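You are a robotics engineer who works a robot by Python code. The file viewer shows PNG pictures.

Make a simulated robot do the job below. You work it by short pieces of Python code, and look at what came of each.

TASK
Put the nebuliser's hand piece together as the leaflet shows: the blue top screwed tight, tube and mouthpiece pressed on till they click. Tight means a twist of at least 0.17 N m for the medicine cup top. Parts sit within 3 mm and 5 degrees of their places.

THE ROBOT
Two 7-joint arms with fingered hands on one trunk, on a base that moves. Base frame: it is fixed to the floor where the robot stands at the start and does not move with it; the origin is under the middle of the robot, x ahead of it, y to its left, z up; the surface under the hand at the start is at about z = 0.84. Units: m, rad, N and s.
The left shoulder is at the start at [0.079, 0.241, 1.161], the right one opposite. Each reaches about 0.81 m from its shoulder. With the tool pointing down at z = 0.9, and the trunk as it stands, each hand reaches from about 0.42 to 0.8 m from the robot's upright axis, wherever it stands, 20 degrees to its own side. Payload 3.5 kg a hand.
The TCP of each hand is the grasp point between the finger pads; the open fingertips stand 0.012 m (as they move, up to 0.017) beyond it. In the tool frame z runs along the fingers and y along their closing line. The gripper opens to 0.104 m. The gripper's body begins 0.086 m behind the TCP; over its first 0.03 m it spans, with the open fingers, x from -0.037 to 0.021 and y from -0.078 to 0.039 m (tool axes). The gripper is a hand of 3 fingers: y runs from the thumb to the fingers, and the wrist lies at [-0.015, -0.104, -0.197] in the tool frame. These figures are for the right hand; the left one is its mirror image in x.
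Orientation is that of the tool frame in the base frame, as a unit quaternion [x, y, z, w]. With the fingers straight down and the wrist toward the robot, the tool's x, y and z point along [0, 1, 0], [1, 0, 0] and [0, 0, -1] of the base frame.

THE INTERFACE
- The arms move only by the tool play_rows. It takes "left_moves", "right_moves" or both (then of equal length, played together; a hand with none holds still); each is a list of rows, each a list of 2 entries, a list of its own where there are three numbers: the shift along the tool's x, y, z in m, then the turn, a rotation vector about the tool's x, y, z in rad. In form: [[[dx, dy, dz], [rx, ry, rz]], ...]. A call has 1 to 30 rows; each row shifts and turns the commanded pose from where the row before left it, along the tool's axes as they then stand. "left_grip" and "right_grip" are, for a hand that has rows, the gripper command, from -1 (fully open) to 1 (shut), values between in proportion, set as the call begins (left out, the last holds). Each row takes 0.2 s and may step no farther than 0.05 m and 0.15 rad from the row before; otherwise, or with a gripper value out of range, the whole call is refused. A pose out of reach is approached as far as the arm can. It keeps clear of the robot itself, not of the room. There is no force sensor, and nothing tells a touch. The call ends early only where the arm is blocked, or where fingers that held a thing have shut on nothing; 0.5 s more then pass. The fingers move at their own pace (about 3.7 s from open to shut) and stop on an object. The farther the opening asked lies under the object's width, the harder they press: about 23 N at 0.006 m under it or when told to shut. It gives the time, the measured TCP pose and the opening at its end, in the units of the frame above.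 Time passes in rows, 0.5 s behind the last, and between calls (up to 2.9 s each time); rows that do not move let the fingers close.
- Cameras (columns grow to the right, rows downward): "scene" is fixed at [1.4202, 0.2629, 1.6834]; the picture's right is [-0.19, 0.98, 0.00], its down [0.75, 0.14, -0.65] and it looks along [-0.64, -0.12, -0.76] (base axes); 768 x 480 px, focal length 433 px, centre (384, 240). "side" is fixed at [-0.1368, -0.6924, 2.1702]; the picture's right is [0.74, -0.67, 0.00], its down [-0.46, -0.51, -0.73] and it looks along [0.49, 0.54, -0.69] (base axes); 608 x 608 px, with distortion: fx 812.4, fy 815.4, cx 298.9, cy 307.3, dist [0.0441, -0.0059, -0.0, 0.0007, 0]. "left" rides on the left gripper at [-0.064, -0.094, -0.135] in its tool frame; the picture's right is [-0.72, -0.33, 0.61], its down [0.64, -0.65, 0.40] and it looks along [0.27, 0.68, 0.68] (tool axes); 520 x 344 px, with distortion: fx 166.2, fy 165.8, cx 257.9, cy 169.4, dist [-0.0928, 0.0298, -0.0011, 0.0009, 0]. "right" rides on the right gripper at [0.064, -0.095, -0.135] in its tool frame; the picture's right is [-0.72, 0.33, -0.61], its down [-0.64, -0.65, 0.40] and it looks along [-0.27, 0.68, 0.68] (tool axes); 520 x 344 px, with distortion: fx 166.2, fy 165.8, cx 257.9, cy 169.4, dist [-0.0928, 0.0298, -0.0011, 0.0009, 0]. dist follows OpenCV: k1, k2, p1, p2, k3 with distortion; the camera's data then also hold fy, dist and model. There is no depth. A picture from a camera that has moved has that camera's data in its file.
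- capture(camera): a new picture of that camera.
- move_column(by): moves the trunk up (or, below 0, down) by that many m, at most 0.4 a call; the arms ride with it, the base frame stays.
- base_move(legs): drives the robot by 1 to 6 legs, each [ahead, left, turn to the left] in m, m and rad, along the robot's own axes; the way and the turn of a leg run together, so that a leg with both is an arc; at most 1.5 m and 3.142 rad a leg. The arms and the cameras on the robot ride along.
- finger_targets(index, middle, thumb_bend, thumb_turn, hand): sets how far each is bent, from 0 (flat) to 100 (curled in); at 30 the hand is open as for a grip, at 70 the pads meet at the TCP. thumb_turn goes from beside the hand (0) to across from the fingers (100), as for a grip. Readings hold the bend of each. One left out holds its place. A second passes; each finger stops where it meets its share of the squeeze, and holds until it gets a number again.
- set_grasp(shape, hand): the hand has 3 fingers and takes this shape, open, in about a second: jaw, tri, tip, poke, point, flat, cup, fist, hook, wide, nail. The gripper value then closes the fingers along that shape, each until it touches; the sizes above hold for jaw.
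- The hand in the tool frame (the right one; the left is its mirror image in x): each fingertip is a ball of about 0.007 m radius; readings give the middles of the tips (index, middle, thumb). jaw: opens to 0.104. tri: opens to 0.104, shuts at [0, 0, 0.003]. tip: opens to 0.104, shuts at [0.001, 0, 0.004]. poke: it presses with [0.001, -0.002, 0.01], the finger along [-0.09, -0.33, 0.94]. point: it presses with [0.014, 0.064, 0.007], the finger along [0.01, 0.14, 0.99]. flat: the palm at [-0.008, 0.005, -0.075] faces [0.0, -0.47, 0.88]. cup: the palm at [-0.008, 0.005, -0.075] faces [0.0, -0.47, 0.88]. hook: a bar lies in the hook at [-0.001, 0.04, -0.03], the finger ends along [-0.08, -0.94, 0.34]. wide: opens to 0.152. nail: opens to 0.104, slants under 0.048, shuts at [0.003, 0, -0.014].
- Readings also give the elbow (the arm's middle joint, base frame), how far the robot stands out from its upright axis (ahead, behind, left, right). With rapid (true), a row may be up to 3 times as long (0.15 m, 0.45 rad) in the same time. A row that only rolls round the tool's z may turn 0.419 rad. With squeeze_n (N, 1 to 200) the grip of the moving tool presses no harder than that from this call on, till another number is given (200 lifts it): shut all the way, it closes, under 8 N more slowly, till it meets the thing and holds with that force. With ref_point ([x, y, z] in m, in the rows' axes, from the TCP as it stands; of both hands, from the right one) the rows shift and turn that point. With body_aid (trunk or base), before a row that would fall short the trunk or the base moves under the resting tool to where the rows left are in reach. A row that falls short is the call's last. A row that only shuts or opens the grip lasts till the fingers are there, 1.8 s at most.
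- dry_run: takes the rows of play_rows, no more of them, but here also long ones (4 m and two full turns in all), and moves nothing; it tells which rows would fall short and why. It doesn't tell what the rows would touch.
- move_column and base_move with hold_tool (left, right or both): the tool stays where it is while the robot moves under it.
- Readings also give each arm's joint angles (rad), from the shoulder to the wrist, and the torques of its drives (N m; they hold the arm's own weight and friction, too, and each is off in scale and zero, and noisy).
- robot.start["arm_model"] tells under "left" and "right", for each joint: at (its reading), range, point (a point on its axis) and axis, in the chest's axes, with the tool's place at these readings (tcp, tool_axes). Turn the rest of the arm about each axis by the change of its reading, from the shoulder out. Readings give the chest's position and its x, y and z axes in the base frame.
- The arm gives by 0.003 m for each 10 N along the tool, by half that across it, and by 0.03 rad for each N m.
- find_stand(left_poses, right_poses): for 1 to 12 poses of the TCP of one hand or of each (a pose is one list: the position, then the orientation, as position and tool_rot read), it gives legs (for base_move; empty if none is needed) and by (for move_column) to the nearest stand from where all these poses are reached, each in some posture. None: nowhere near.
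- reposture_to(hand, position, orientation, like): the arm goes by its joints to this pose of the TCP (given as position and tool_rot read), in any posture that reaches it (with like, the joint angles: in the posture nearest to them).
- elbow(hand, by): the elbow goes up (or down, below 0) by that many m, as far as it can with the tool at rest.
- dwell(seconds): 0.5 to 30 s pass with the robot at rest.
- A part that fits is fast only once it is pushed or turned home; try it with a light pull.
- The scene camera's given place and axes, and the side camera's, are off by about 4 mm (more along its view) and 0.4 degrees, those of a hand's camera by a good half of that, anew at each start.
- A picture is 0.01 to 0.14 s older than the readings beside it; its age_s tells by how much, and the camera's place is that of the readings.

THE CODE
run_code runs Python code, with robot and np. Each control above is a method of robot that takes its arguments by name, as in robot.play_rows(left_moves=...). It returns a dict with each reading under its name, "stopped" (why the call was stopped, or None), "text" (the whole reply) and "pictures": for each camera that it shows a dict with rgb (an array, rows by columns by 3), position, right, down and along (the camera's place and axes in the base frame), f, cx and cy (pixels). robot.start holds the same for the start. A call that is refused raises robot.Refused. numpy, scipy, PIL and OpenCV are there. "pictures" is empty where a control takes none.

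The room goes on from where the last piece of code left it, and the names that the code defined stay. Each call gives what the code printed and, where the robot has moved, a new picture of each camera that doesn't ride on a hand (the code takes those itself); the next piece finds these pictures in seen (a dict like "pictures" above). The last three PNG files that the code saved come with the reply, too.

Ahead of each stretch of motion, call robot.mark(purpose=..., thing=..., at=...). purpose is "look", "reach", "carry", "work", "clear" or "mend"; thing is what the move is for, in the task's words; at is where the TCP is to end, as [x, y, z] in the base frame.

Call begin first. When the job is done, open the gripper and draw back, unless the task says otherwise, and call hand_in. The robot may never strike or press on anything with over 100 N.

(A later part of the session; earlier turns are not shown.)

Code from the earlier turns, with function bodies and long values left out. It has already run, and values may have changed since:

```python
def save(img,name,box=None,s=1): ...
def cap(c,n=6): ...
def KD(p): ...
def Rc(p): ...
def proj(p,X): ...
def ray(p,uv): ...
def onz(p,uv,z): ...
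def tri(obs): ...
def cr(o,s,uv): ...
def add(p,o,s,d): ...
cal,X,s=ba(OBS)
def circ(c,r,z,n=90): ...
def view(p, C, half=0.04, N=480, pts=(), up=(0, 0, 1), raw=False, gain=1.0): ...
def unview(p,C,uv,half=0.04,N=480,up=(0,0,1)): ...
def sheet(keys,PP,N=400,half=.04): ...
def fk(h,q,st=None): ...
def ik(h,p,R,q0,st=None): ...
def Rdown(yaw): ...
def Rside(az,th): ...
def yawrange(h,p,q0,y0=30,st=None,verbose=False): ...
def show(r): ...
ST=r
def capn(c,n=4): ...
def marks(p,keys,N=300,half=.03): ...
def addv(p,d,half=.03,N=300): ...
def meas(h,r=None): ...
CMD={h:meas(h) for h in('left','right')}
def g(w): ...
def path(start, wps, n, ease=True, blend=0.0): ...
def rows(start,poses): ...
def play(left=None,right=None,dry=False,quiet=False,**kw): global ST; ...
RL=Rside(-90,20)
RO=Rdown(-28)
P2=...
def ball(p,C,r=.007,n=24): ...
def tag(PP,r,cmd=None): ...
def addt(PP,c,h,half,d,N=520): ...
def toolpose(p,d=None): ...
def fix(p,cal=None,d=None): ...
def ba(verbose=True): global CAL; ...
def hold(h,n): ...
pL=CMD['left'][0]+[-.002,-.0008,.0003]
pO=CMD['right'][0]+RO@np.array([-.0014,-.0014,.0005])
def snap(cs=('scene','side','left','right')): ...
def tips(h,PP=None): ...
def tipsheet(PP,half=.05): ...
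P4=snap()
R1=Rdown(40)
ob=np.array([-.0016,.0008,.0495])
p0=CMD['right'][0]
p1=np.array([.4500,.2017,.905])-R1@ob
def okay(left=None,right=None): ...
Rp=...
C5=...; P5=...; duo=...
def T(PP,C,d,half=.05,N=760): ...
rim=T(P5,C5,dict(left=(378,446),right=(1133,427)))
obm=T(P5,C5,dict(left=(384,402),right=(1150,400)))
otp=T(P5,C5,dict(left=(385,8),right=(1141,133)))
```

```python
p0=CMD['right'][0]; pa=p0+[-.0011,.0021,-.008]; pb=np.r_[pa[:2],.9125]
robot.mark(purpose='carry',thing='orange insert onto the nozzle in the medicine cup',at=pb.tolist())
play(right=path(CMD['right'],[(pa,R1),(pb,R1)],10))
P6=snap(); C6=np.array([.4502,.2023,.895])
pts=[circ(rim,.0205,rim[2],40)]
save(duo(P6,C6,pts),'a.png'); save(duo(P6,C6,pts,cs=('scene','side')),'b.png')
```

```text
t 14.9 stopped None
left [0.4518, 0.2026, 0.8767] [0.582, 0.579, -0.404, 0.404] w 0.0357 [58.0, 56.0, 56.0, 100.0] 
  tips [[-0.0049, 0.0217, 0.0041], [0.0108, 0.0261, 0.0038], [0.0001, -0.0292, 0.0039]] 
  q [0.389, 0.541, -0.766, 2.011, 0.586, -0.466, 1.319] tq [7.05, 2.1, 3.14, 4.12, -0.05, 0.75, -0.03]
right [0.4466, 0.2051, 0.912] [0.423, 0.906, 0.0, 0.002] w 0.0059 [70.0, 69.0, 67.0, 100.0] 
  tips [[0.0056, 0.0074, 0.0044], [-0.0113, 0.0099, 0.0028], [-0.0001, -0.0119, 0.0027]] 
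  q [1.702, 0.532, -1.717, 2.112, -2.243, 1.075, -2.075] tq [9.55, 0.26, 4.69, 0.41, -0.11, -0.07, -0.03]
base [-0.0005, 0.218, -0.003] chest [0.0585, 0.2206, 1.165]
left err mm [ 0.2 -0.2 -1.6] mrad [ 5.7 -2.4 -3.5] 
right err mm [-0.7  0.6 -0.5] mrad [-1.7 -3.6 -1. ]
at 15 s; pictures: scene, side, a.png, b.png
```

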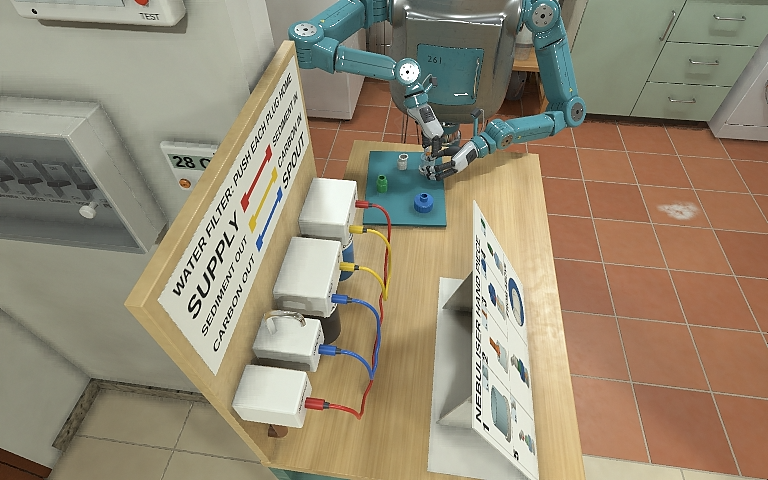

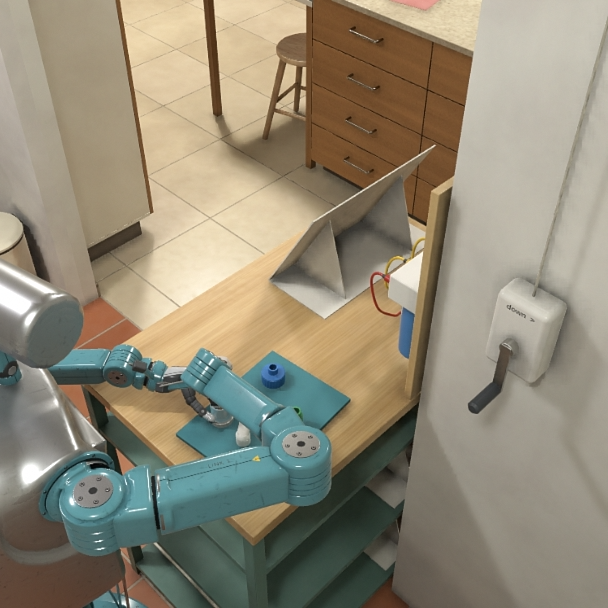

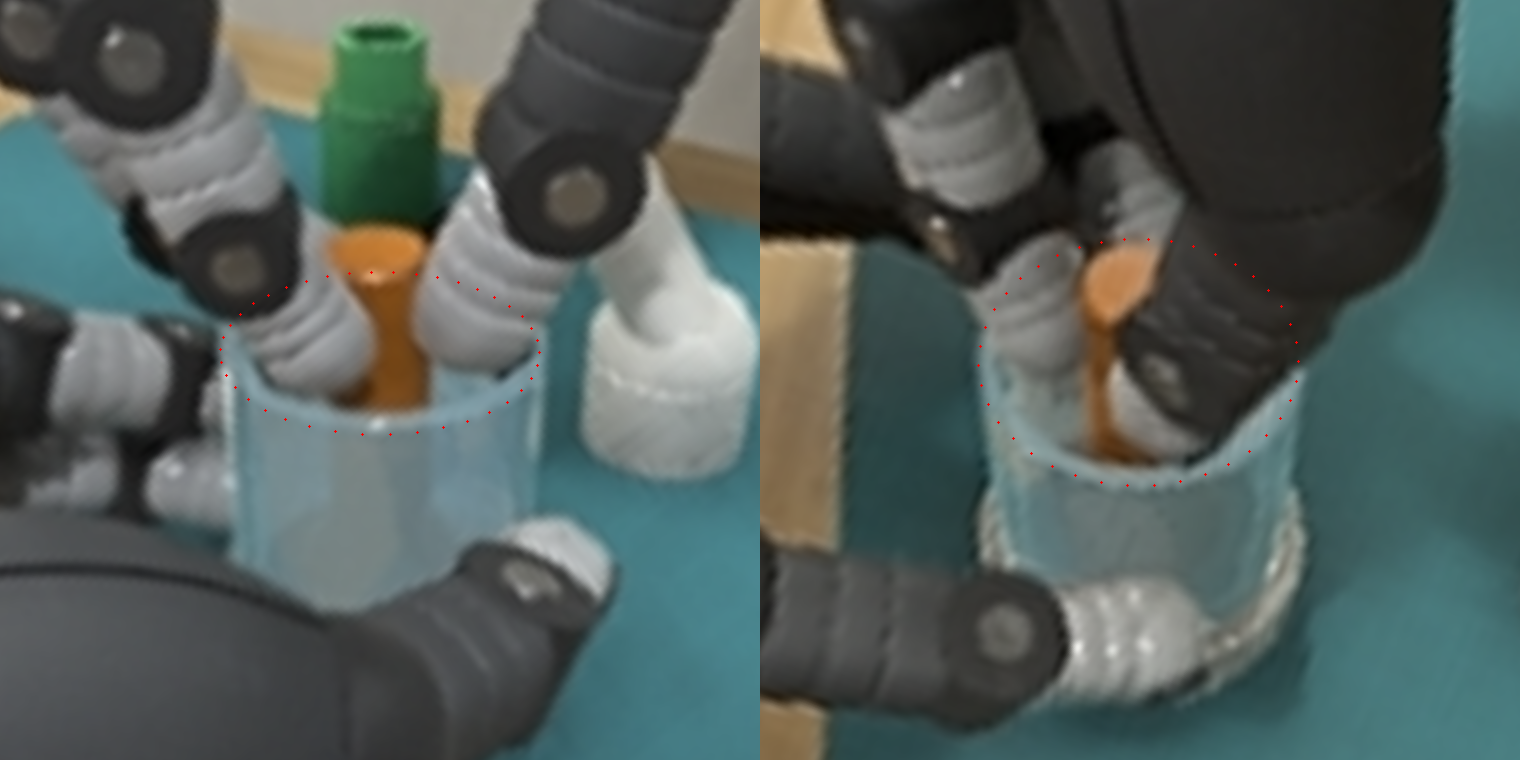

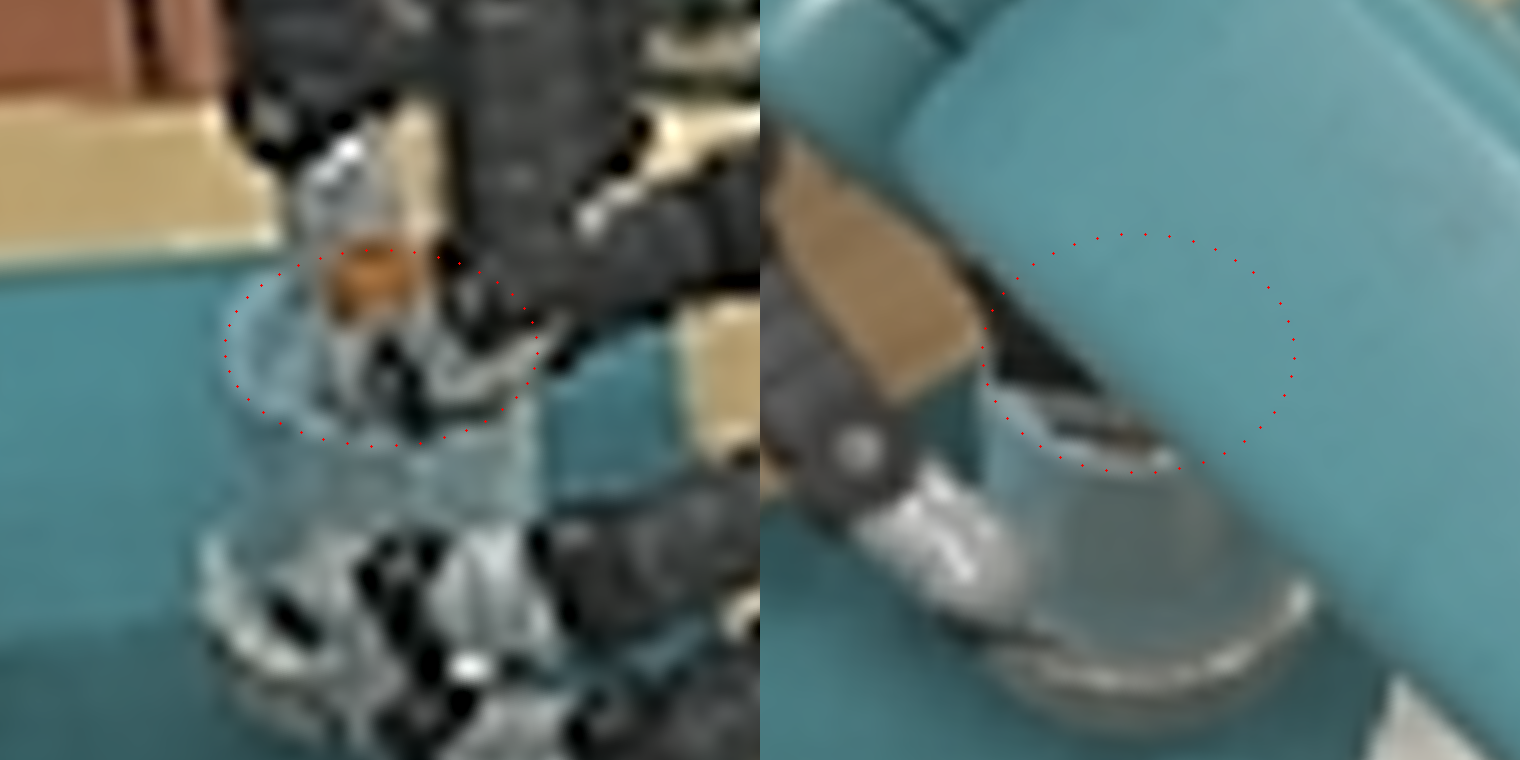

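```python
p0=CMD['right'][0]
robot.mark(purpose='clear',thing='orange insert',at=(p0+[0,0,.034]).tolist())
play(right=[(p0+[0,0,z],R1) for z in(.0012,.0028,.006,.013,.023,.034)],right_grip=g(.072))
P7=snap()
pts=[circ(rim,.0205,rim[2],40),circ(rim,.0065,.91,16)]
save(duo(P7,C6,pts),'a.png'); save(duo(P7,C6,pts,cs=('scene','side')),'b.png')
```

```text
t 16.7 stopped None
left [0.452, 0.2027, 0.8767] [0.582, 0.579, -0.404, 0.404] w 0.036 [58.0, 56.0, 55.0, 100.0] 
  tips [[-0.0055, 0.0218, 0.0045], [0.01, 0.0252, 0.0042], [-0.0014, -0.0293, 0.003]] 
  q [0.389, 0.541, -0.766, 2.011, 0.586, -0.466, 1.319] tq [6.72, 2.08, 3.3, 4.51, -0.06, 0.57, -0.01]
right [0.4477, 0.2052, 0.945] [0.423, 0.906, -0.001, 0.002] w 0.0703 [43.0, 42.0, 43.0, 99.0] 
  tips [[0.0065, 0.0419, 0.0035], [-0.0114, 0.0433, 0.0038], [-0.0003, -0.0443, 0.0035]] 
  q [1.77, 0.538, -1.669, 2.122, -2.138, 1.108, -2.103] tq [10.63, -0.33, 5.33, -0.57, -0.15, -0.2, -0.07]
base [-0.0005, 0.218, -0.003] chest [0.0586, 0.2206, 1.165]
left err mm [ 0.4 -0.1 -1.6] mrad [ 5.7 -2.4 -3.5] 
right err mm [ 0.4  0.7 -1.5] mrad [-3.5 -2.8 -1. ]
at 17 s; pictures: scene, side, a.png, b.png
```

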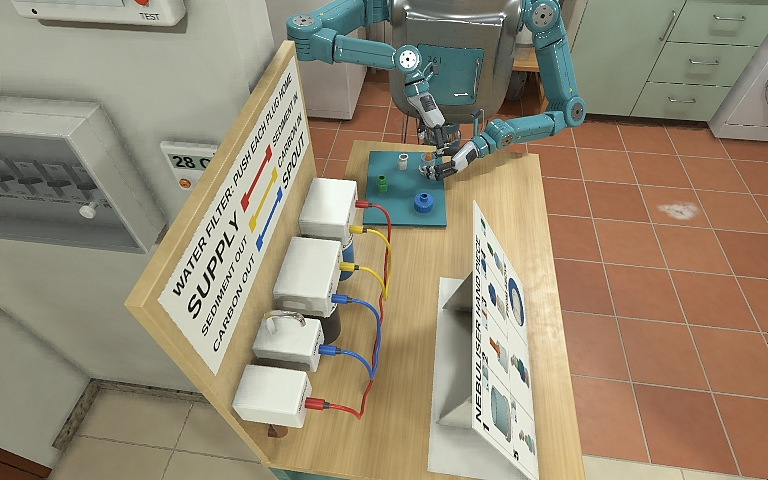

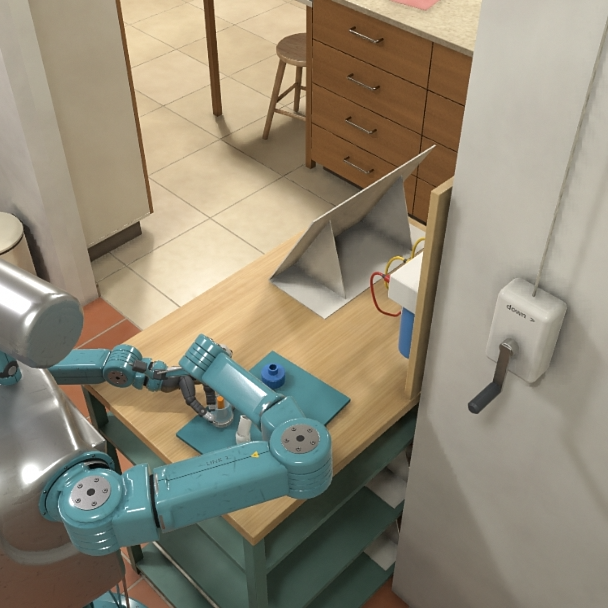

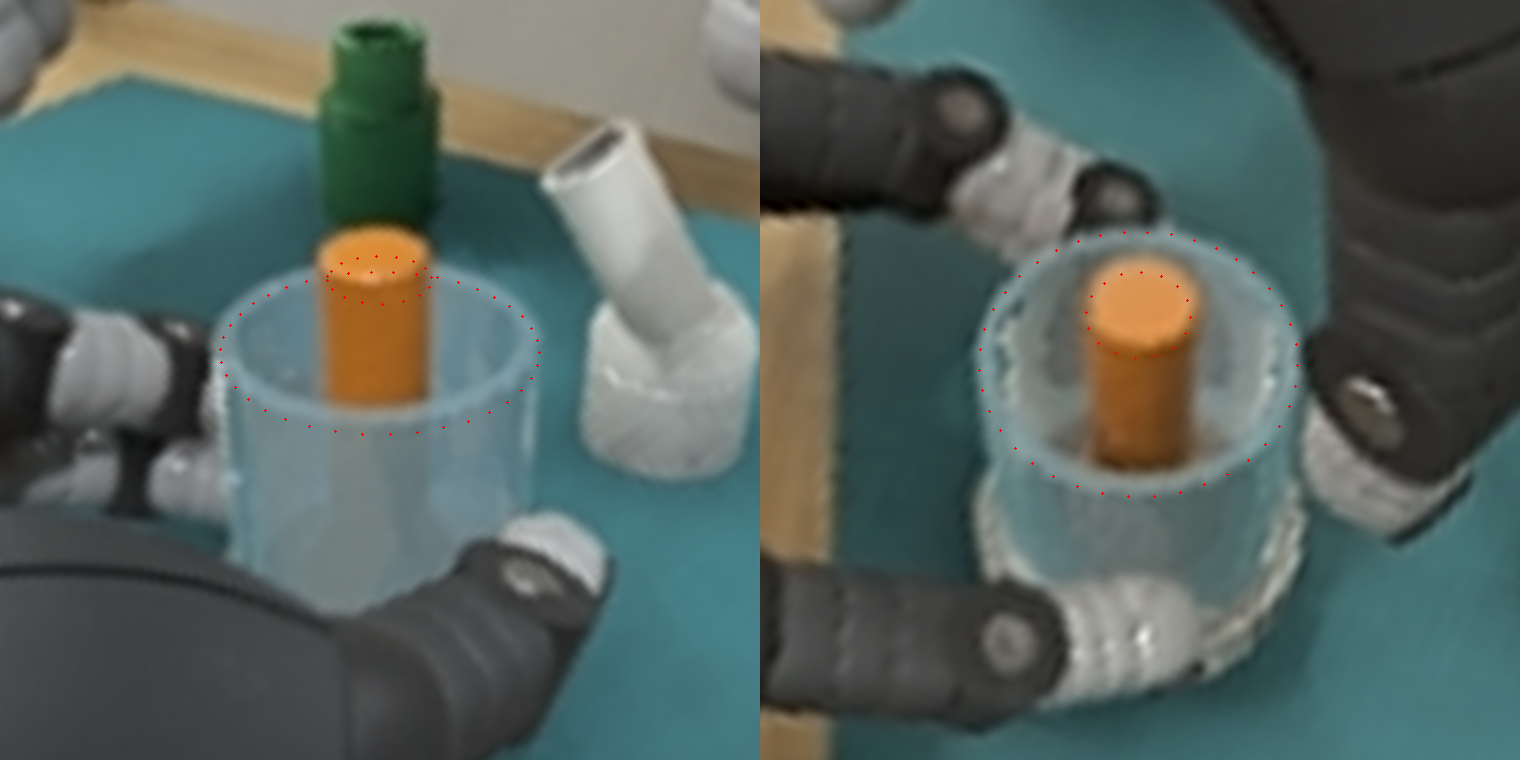

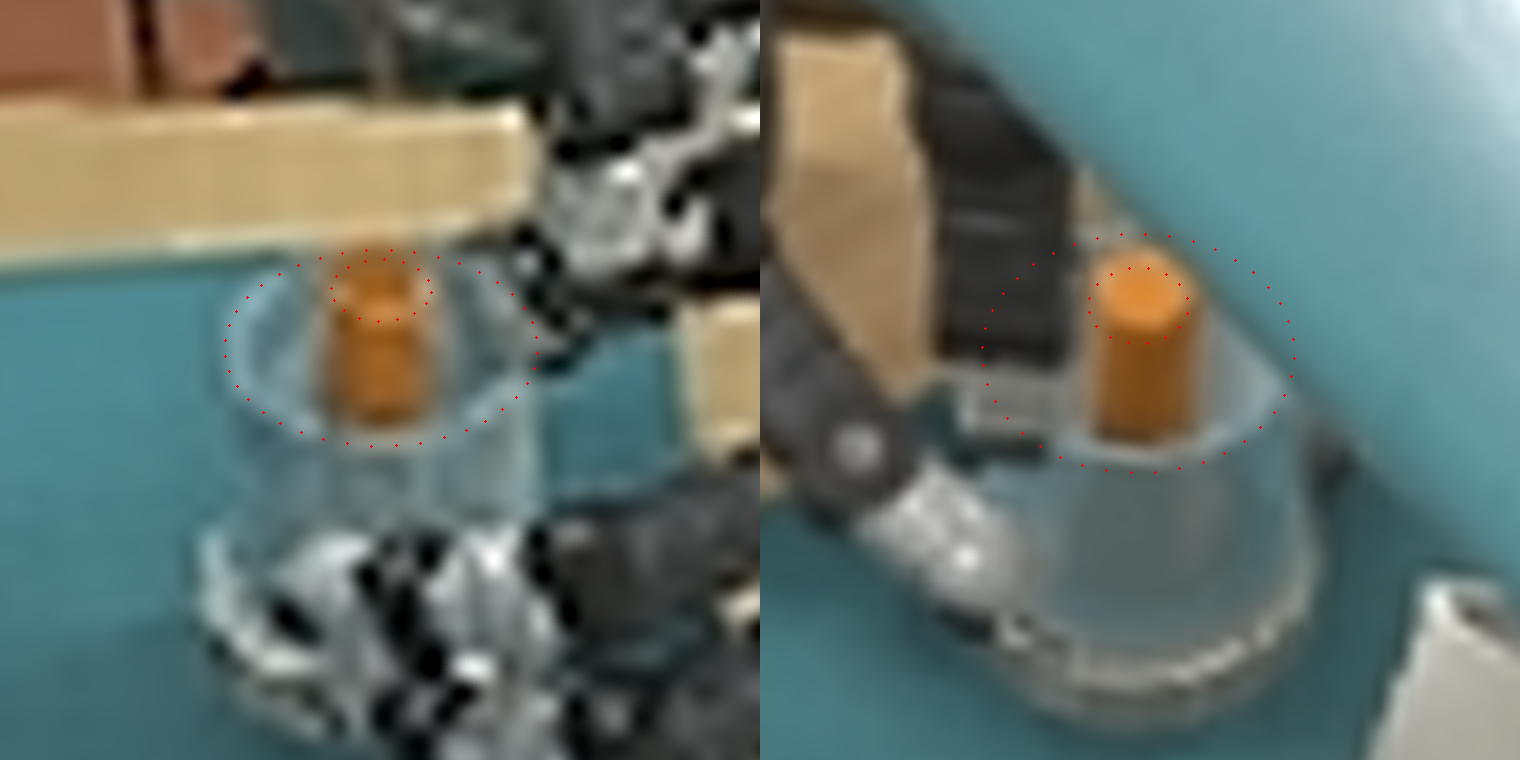

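```python
rim7=T(P7,C6,dict(left=(377,343),right=(1138,360)))
ot7=T(P7,C6,dict(left=(375,254),right=(1141,302)))
print('top over rim',ot7-rim7)
Co=np.r_[X['orange'][:2],.876]
a=view(P2['left'],Co,.035,700,[circ(Co,.012,.8500,40),circ(Co,.007,.901,20)])
b=view(P2['right'],Co,.035,700,[circ(Co,.012,.8500,40),circ(Co,.007,.901,20)])
save(np.hstack([a,b]),'a.png')
Cc=np.r_[X['rim'][:2],.88]
pts=[circ(Cc,.021,.9012,40),circ(Cc,.018,.9012,40),circ(Cc,.018,.860,40),circ(Cc,.024,.860,40),circ(Cc,.024,.850,40)]
save(np.hstack([view(P2['left'],Cc,.04,700,pts),view(P2['right'],Cc,.03,700,pts[:3])]),'b.png')
im=view(P7['left'],np.r_[rim7[:2],.88],.04,800,[circ(rim7,.012,.860,30)]).astype(float)
e=im[...,0]-im[...,2]; save(np.clip((e+45)*5,0,255).astype(np.uint8),'c.png')
```

```text
[0.45   0.2026 0.9006] [array([0.1, 0.4]), array([ 0.2, -0.2])]
[0.4505 0.2023 0.913 ] [array([0.1, 0.5]), array([ 0.3, -0.3])]
top over rim [ 0.0004 -0.0003  0.0124]
at 17 s; pictures: a.png, b.png, c.png
```

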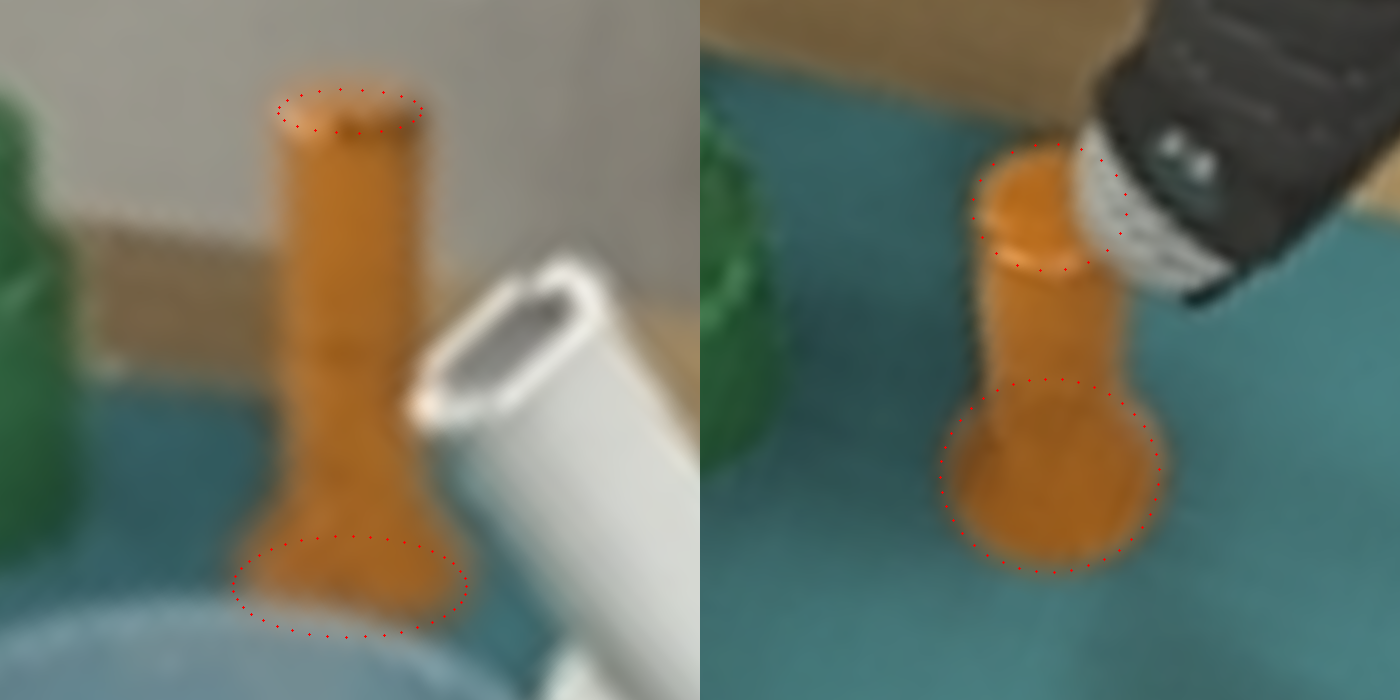

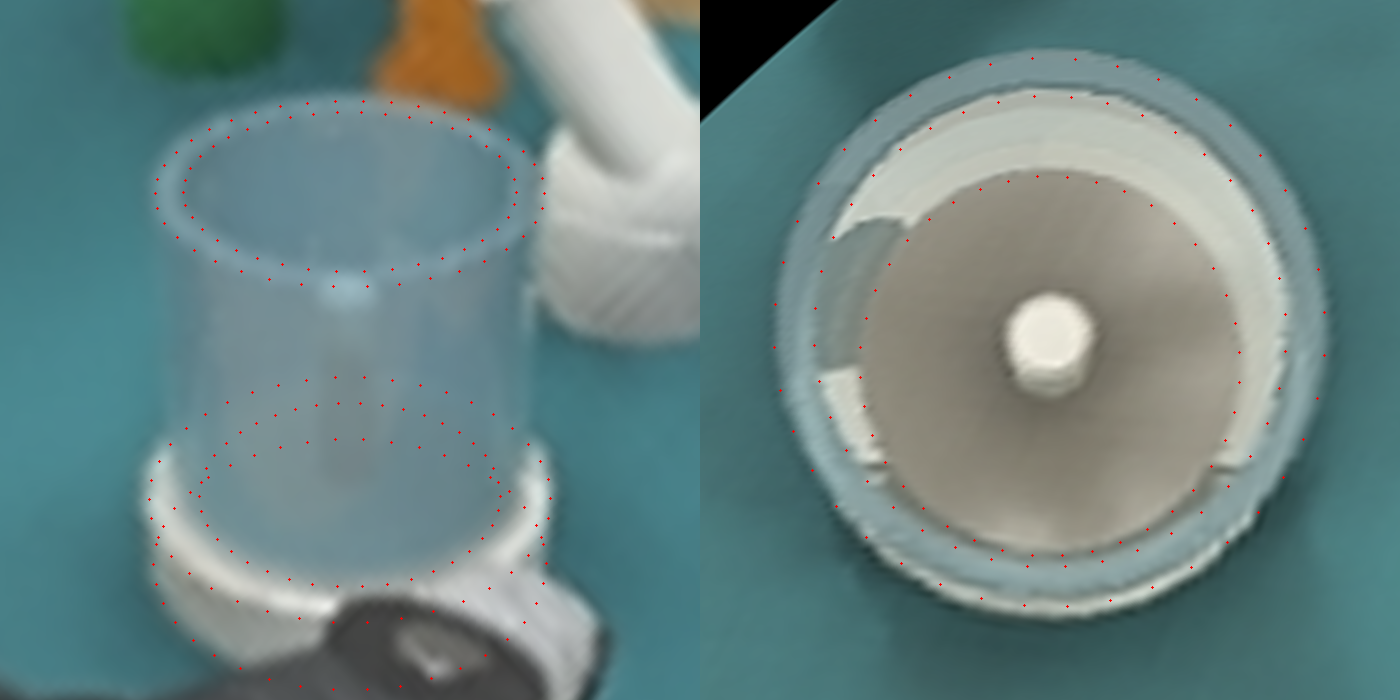

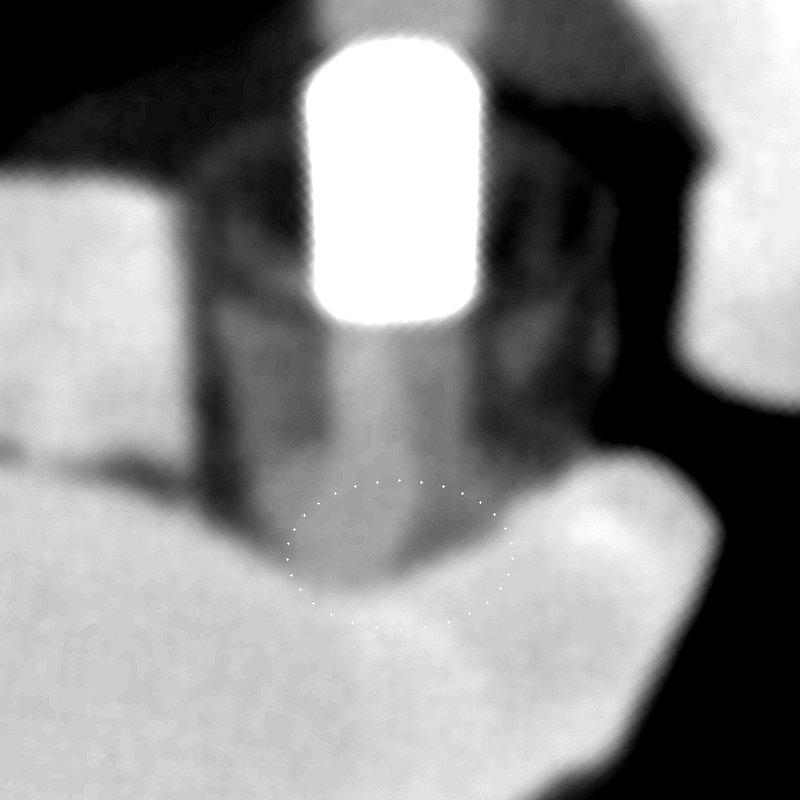

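```python
pc=np.r_[rim7[:2],.915]
tp=[(np.r_[rim7[:2],.93],Rdown(50)),(pc,Rdown(60))]+[(pc,Rdown(y)) for y in range(50,-131,-10)]
print(robot.dry_run(right_moves=rows(CMD['right'],tp))['text'])
q=np.array(ST['right_joint angles'])
for p,R in tp:
    q,e=ik('right',p,R,q); print(round(np.degrees(np.arctan2(R[1,1],R[0,1]))),np.round(q,2),round(e,2),fk('right',q)[2][3])
RB=Rdown(32); pB=np.r_[X['blue'][:2],.8725]-RB@np.array([-.0015,-.0003,0])
Rp=path(CMD['right'],[(np.r_[pB[:2],.95],RB),(np.r_[pB[:2],.893],RB)],11,blend=.03)
if okay(right=Rp+[(pB,RB)]):
    robot.mark(purpose='reach',thing='blue top',at=pB.tolist())
    play(right=Rp)
    P8=snap(); C8=np.r_[X['blue'][:2],.878]
    def bluepts(c,z): return [circ(c,.010,z,20),circ(c,.0255,z-.015,40),circ(c,.0255,z-.041,40)]
    save(np.hstack([view(P8[c],C8,.06,760,bluepts(C8,X['blue'][2])+[ball(P8[c],t) for t in tips('right',P8)]) for c in('left','right')]),'a.png')
    print(toolpose(P8['right'])[0]-CMD['right'][0])
```

```text
every row is in reach
right fingertips at the last pose, as now bent (base frame): [[0.428, 0.166, 0.911], [0.415, 0.177, 0.911], [0.479, 0.236, 0.912]]
50 [ 1.74  0.58 -1.7   2.07 -2.07  0.96 -2.35] 0.0 [ 0.3462 -0.1608  1.16  ]
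60 [ 1.72  0.59 -1.72  2.01 -1.96  0.84 -2.62] 0.0 [ 0.3443 -0.1641  1.1535]
50 [ 1.7   0.58 -1.7   2.07 -2.12  0.96 -2.35] 0.0 [ 0.346  -0.1605  1.1475]
40 [ 1.68  0.55 -1.68  2.1  -2.23  1.09 -2.11] 0.0 [ 0.3496 -0.1527  1.1424]
30 [ 1.66  0.5  -1.67  2.13 -2.3   1.23 -1.9 ] 0.0 [ 0.3547 -0.1411  1.1384]
20 [ 1.65  0.45 -1.66  2.13 -2.34  1.38 -1.72] 0.0 [ 0.3604 -0.1262  1.1351]
10 [ 1.64  0.39 -1.65  2.12 -2.35  1.52 -1.55] 0.0 [ 0.366  -0.1091  1.1319]
0 [ 1.63  0.33 -1.64  2.09 -2.35  1.65 -1.39] 0.0 [ 0.3706 -0.0908  1.1281]
-10 [ 1.61  0.27 -1.63  2.04 -2.32  1.78 -1.25] 0.0 [ 0.3739 -0.0722  1.1234]
-20 [ 1.59  0.21 -1.61  1.98 -2.29  1.89 -1.11] 0.0 [ 0.3758 -0.0542  1.1178]
-30 [ 1.57  0.15 -1.58  1.91 -2.26  1.99 -0.98] 0.0 [ 0.3762 -0.0371  1.1114]
-40 [ 1.64  0.09 -1.65  1.83 -2.12  2.   -0.79] 0.0 [ 0.3794 -0.0204  1.1313]
-50 [ 1.69  0.04 -1.69  1.74 -1.99  2.   -0.62] 0.0 [ 0.3802 -0.0048  1.1461]
-60 [ 1.73 -0.   -1.73  1.65 -1.87  2.   -0.48] 0.0 [0.3795 0.0091 1.1562]
-70 [ 1.76 -0.04 -1.76  1.56 -1.76  2.   -0.35] 0.0 [0.3781 0.0212 1.1629]
-80 [ 1.77 -0.08 -1.78  1.46 -1.65  2.   -0.24] 0.0 [0.3765 0.0313 1.167 ]
-90 [ 1.78 -0.11 -1.8   1.36 -1.55  2.   -0.12] 0.0 [0.3749 0.0396 1.1691]
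-100 [ 1.78 -0.13 -1.81  1.27 -1.46  2.   -0.02] 0.0 [0.3736 0.0459 1.1695]
-110 [ 1.78 -0.14 -1.82  1.19 -1.37  2.    0.09] 0.0 [0.3726 0.0501 1.1684]
-120 [ 1.77 -0.15 -1.82  1.11 -1.3   2.    0.2 ] 0.0 [0.3723 0.052  1.1657]
-130 [ 1.76 -0.15 -1.8   1.04 -1.24  2.    0.32] 0.0 [0.3725 0.051  1.1612]
t 19.4 stopped None
left [0.4519, 0.2027, 0.8767] [0.582, 0.579, -0.404, 0.404] w 0.036 [58.0, 56.0, 55.0, 100.0] 
  tips [[-0.0055, 0.0218, 0.0045], [0.01, 0.0252, 0.0042], [-0.0014, -0.0293, 0.003]] 
  q [0.389, 0.541, -0.764, 2.012, 0.586, -0.468, 1.319] tq [6.87, 2.11, 3.17, 4.6, -0.02, 0.66, -0.01]
right [0.5973, 0.2129, 0.8938] [0.484, 0.875, -0.002, 0.001] w 0.0704 [43.0, 42.0, 43.0, 99.0] 
  tips [[0.0065, 0.0419, 0.0035], [-0.0114, 0.0433, 0.0038], [-0.0003, -0.0443, 0.0035]] 
  q [1.667, 0.323, -1.702, 1.438, -2.042, 0.892, -2.4] tq [13.05, -0.72, 5.25, -0.4, -0.17, -0.4, -0.02]
base [-0.0005, 0.218, -0.003] chest [0.0587, 0.2207, 1.1646]
left err mm [ 0.3 -0.1 -1.6] mrad [ 5.7 -2.4 -3.5] 
right err mm [0.2 0.4 0.8] mrad [-4.5  0.2  1.8] 
[0.0007 0.0005 0.    ]
at 19 s; pictures: scene, side, a.png
```

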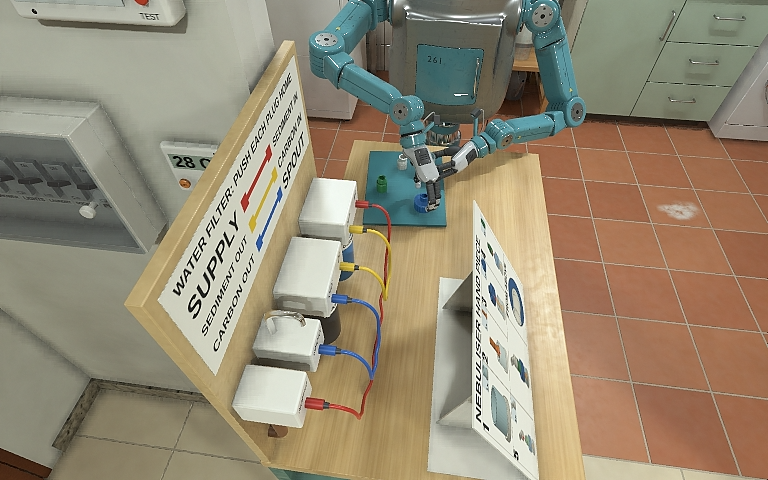

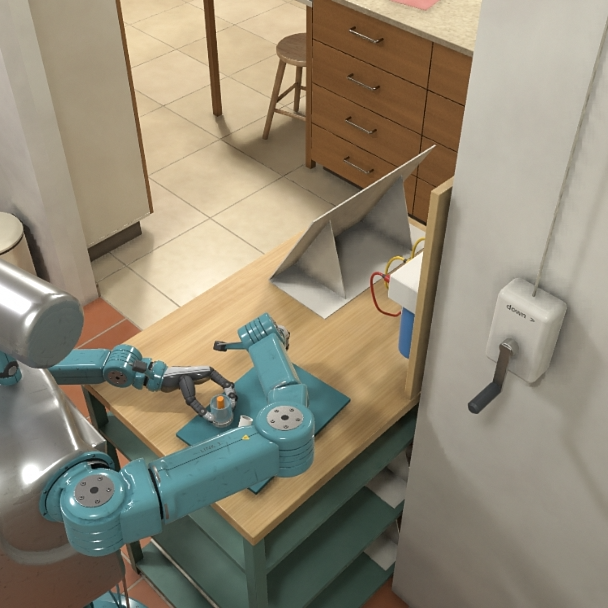

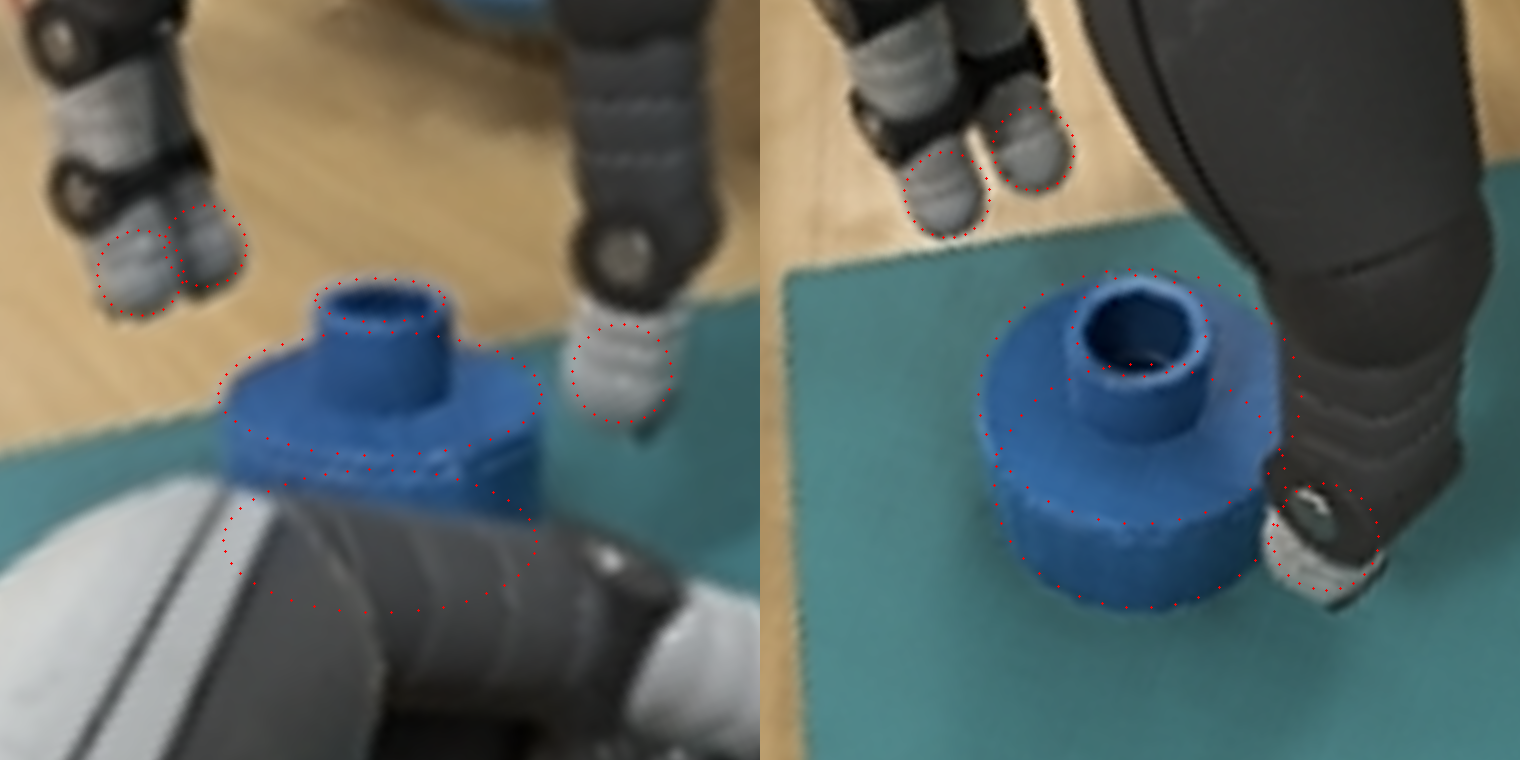

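```python
pB=np.r_[pB[:2]-[.0007,.0004],.871]
robot.mark(purpose='reach',thing='blue top',at=pB.tolist())
play(right=path(CMD['right'],[(pB,RB)],4),right_grip=g(.066),quiet=True)
play(right=hold('right',2),right_grip=1,squeeze_n=10)
P9=snap(('left','right'))
def bluepts(c,z): return [circ(c,.0105,z,20),circ(c,.026,z-.017,40),circ(c,.026,z-.041,40)]
save(np.hstack([view(P9[c],C8,.06,760,bluepts(C8,X['blue'][2])+[ball(P9[c],t) for t in tips('right',P9)]) for c in('left','right')]),'a.png')
t,R=toolpose(P9['right']); bt=R.T@(X['blue']-t); print(bt)
if .040<ST['right_grip_width']<.054:
    R2=Rdown(62); p1=np.r_[rim7[:2],.917+.041]-R2@bt
    Rp=path(CMD['right'],[(pB+[0,0,.085],RB),(np.r_[p1[:2],pB[2]+.085],R2),(p1,R2)],17,blend=.022)
    if okay(right=Rp):
        robot.mark(purpose='carry',thing='blue top onto the medicine cup',at=np.r_[p1[:2],.915].tolist())
        play(right=Rp)
        P10=snap(); C10=np.r_[rim7[:2],.92]
        t,R=toolpose(P10['right']); b=t+R@bt
        pts=bluepts(b,b[2])+[circ(rim7,.021,rim7[2],40),circ(rim7,.024,.862,40)]
        save(duo(P10,C10,pts,.06),'b.png'); save(duo(P10,C10,pts,.06,cs=('scene','side')),'c.png'); print(b)
```

```text
left err mm [ 0.3 -0.1 -1.6] mrad [ 5.7 -2.4 -3.5] w 0.036 tq [6.97, 2.02, 2.99, 4.52, -0.03, 0.64, -0.03]
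right err mm [-0.5  0.7  0.3] mrad [-4.5  0.2  1.8] w 0.0677 tq [12.88, -0.89, 5.31, -0.4, -0.12, -0.39, -0.09]
t 22.5 stopped None
left [0.452, 0.2027, 0.8767] [0.582, 0.579, -0.404, 0.404] w 0.036 [58.0, 56.0, 55.0, 100.0] 
  tips [[-0.0055, 0.0218, 0.0045], [0.01, 0.0252, 0.0042], [-0.0014, -0.0293, 0.003]] 
  q [0.389, 0.541, -0.764, 2.012, 0.586, -0.468, 1.319] tq [6.8, 2.11, 3.13, 4.44, -0.04, 0.59, -0.01]
right [0.5959, 0.213, 0.8715] [0.484, 0.875, -0.002, 0.001] w 0.0418 [55.0, 55.0, 52.0, 100.0] 
  tips [[0.0068, 0.0261, 0.0041], [-0.0111, 0.0277, 0.0049], [-0.0003, -0.0321, 0.003]] 
  q [1.628, 0.316, -1.719, 1.422, -2.084, 0.86, -2.381] tq [13.13, -0.3, 5.3, -0.23, -0.12, -0.33, -0.06]
base [-0.0005, 0.218, -0.003] chest [0.0587, 0.2206, 1.1646]
left err mm [ 0.4 -0.1 -1.6] mrad [ 5.7 -2.4 -3.5] 
right err mm [-0.5  0.9  0.5] mrad [-4.5  0.2  1.8] 
[-0.0017  0.0002 -0.0212]
t 26.3 stopped None
left [0.452, 0.2027, 0.8768] [0.582, 0.579, -0.404, 0.404] w 0.0362 [58.0, 56.0, 55.0, 100.0] 
  tips [[-0.0067, 0.0219, 0.0034], [0.0108, 0.0254, 0.0037], [-0.0014, -0.0293, 0.003]] 
  q [0.389, 0.541, -0.766, 2.011, 0.586, -0.466, 1.319] tq [6.5, 2.04, 3.06, 4.41, -0.03, 0.56, 0.03]
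right [0.448, 0.2028, 0.9363] [0.244, 0.97, 0.0, -0.001] w 0.0417 [55.0, 55.0, 52.0, 100.0] 
  tips [[0.0068, 0.0261, 0.0041], [-0.0111, 0.0277, 0.0049], [-0.0009, -0.0321, 0.003]] 
  q [1.744, 0.593, -1.669, 2.016, -1.869, 0.887, -2.691] tq [10.35, -0.41, 5.21, -0.29, -0.04, -0.5, -0.03]
base [-0.0005, 0.218, -0.003] chest [0.0586, 0.2206, 1.1652]
left err mm [ 0.4 -0.1 -1.5] mrad [ 5.7 -2.4 -3.5] 
right err mm [-0.5 -0.4 -0.5] mrad [ 0.5  1.9 -4.2] 
[0.4507 0.2027 0.9578]
at 26 s; pictures: scene, side, a.png, b.png, c.png
```

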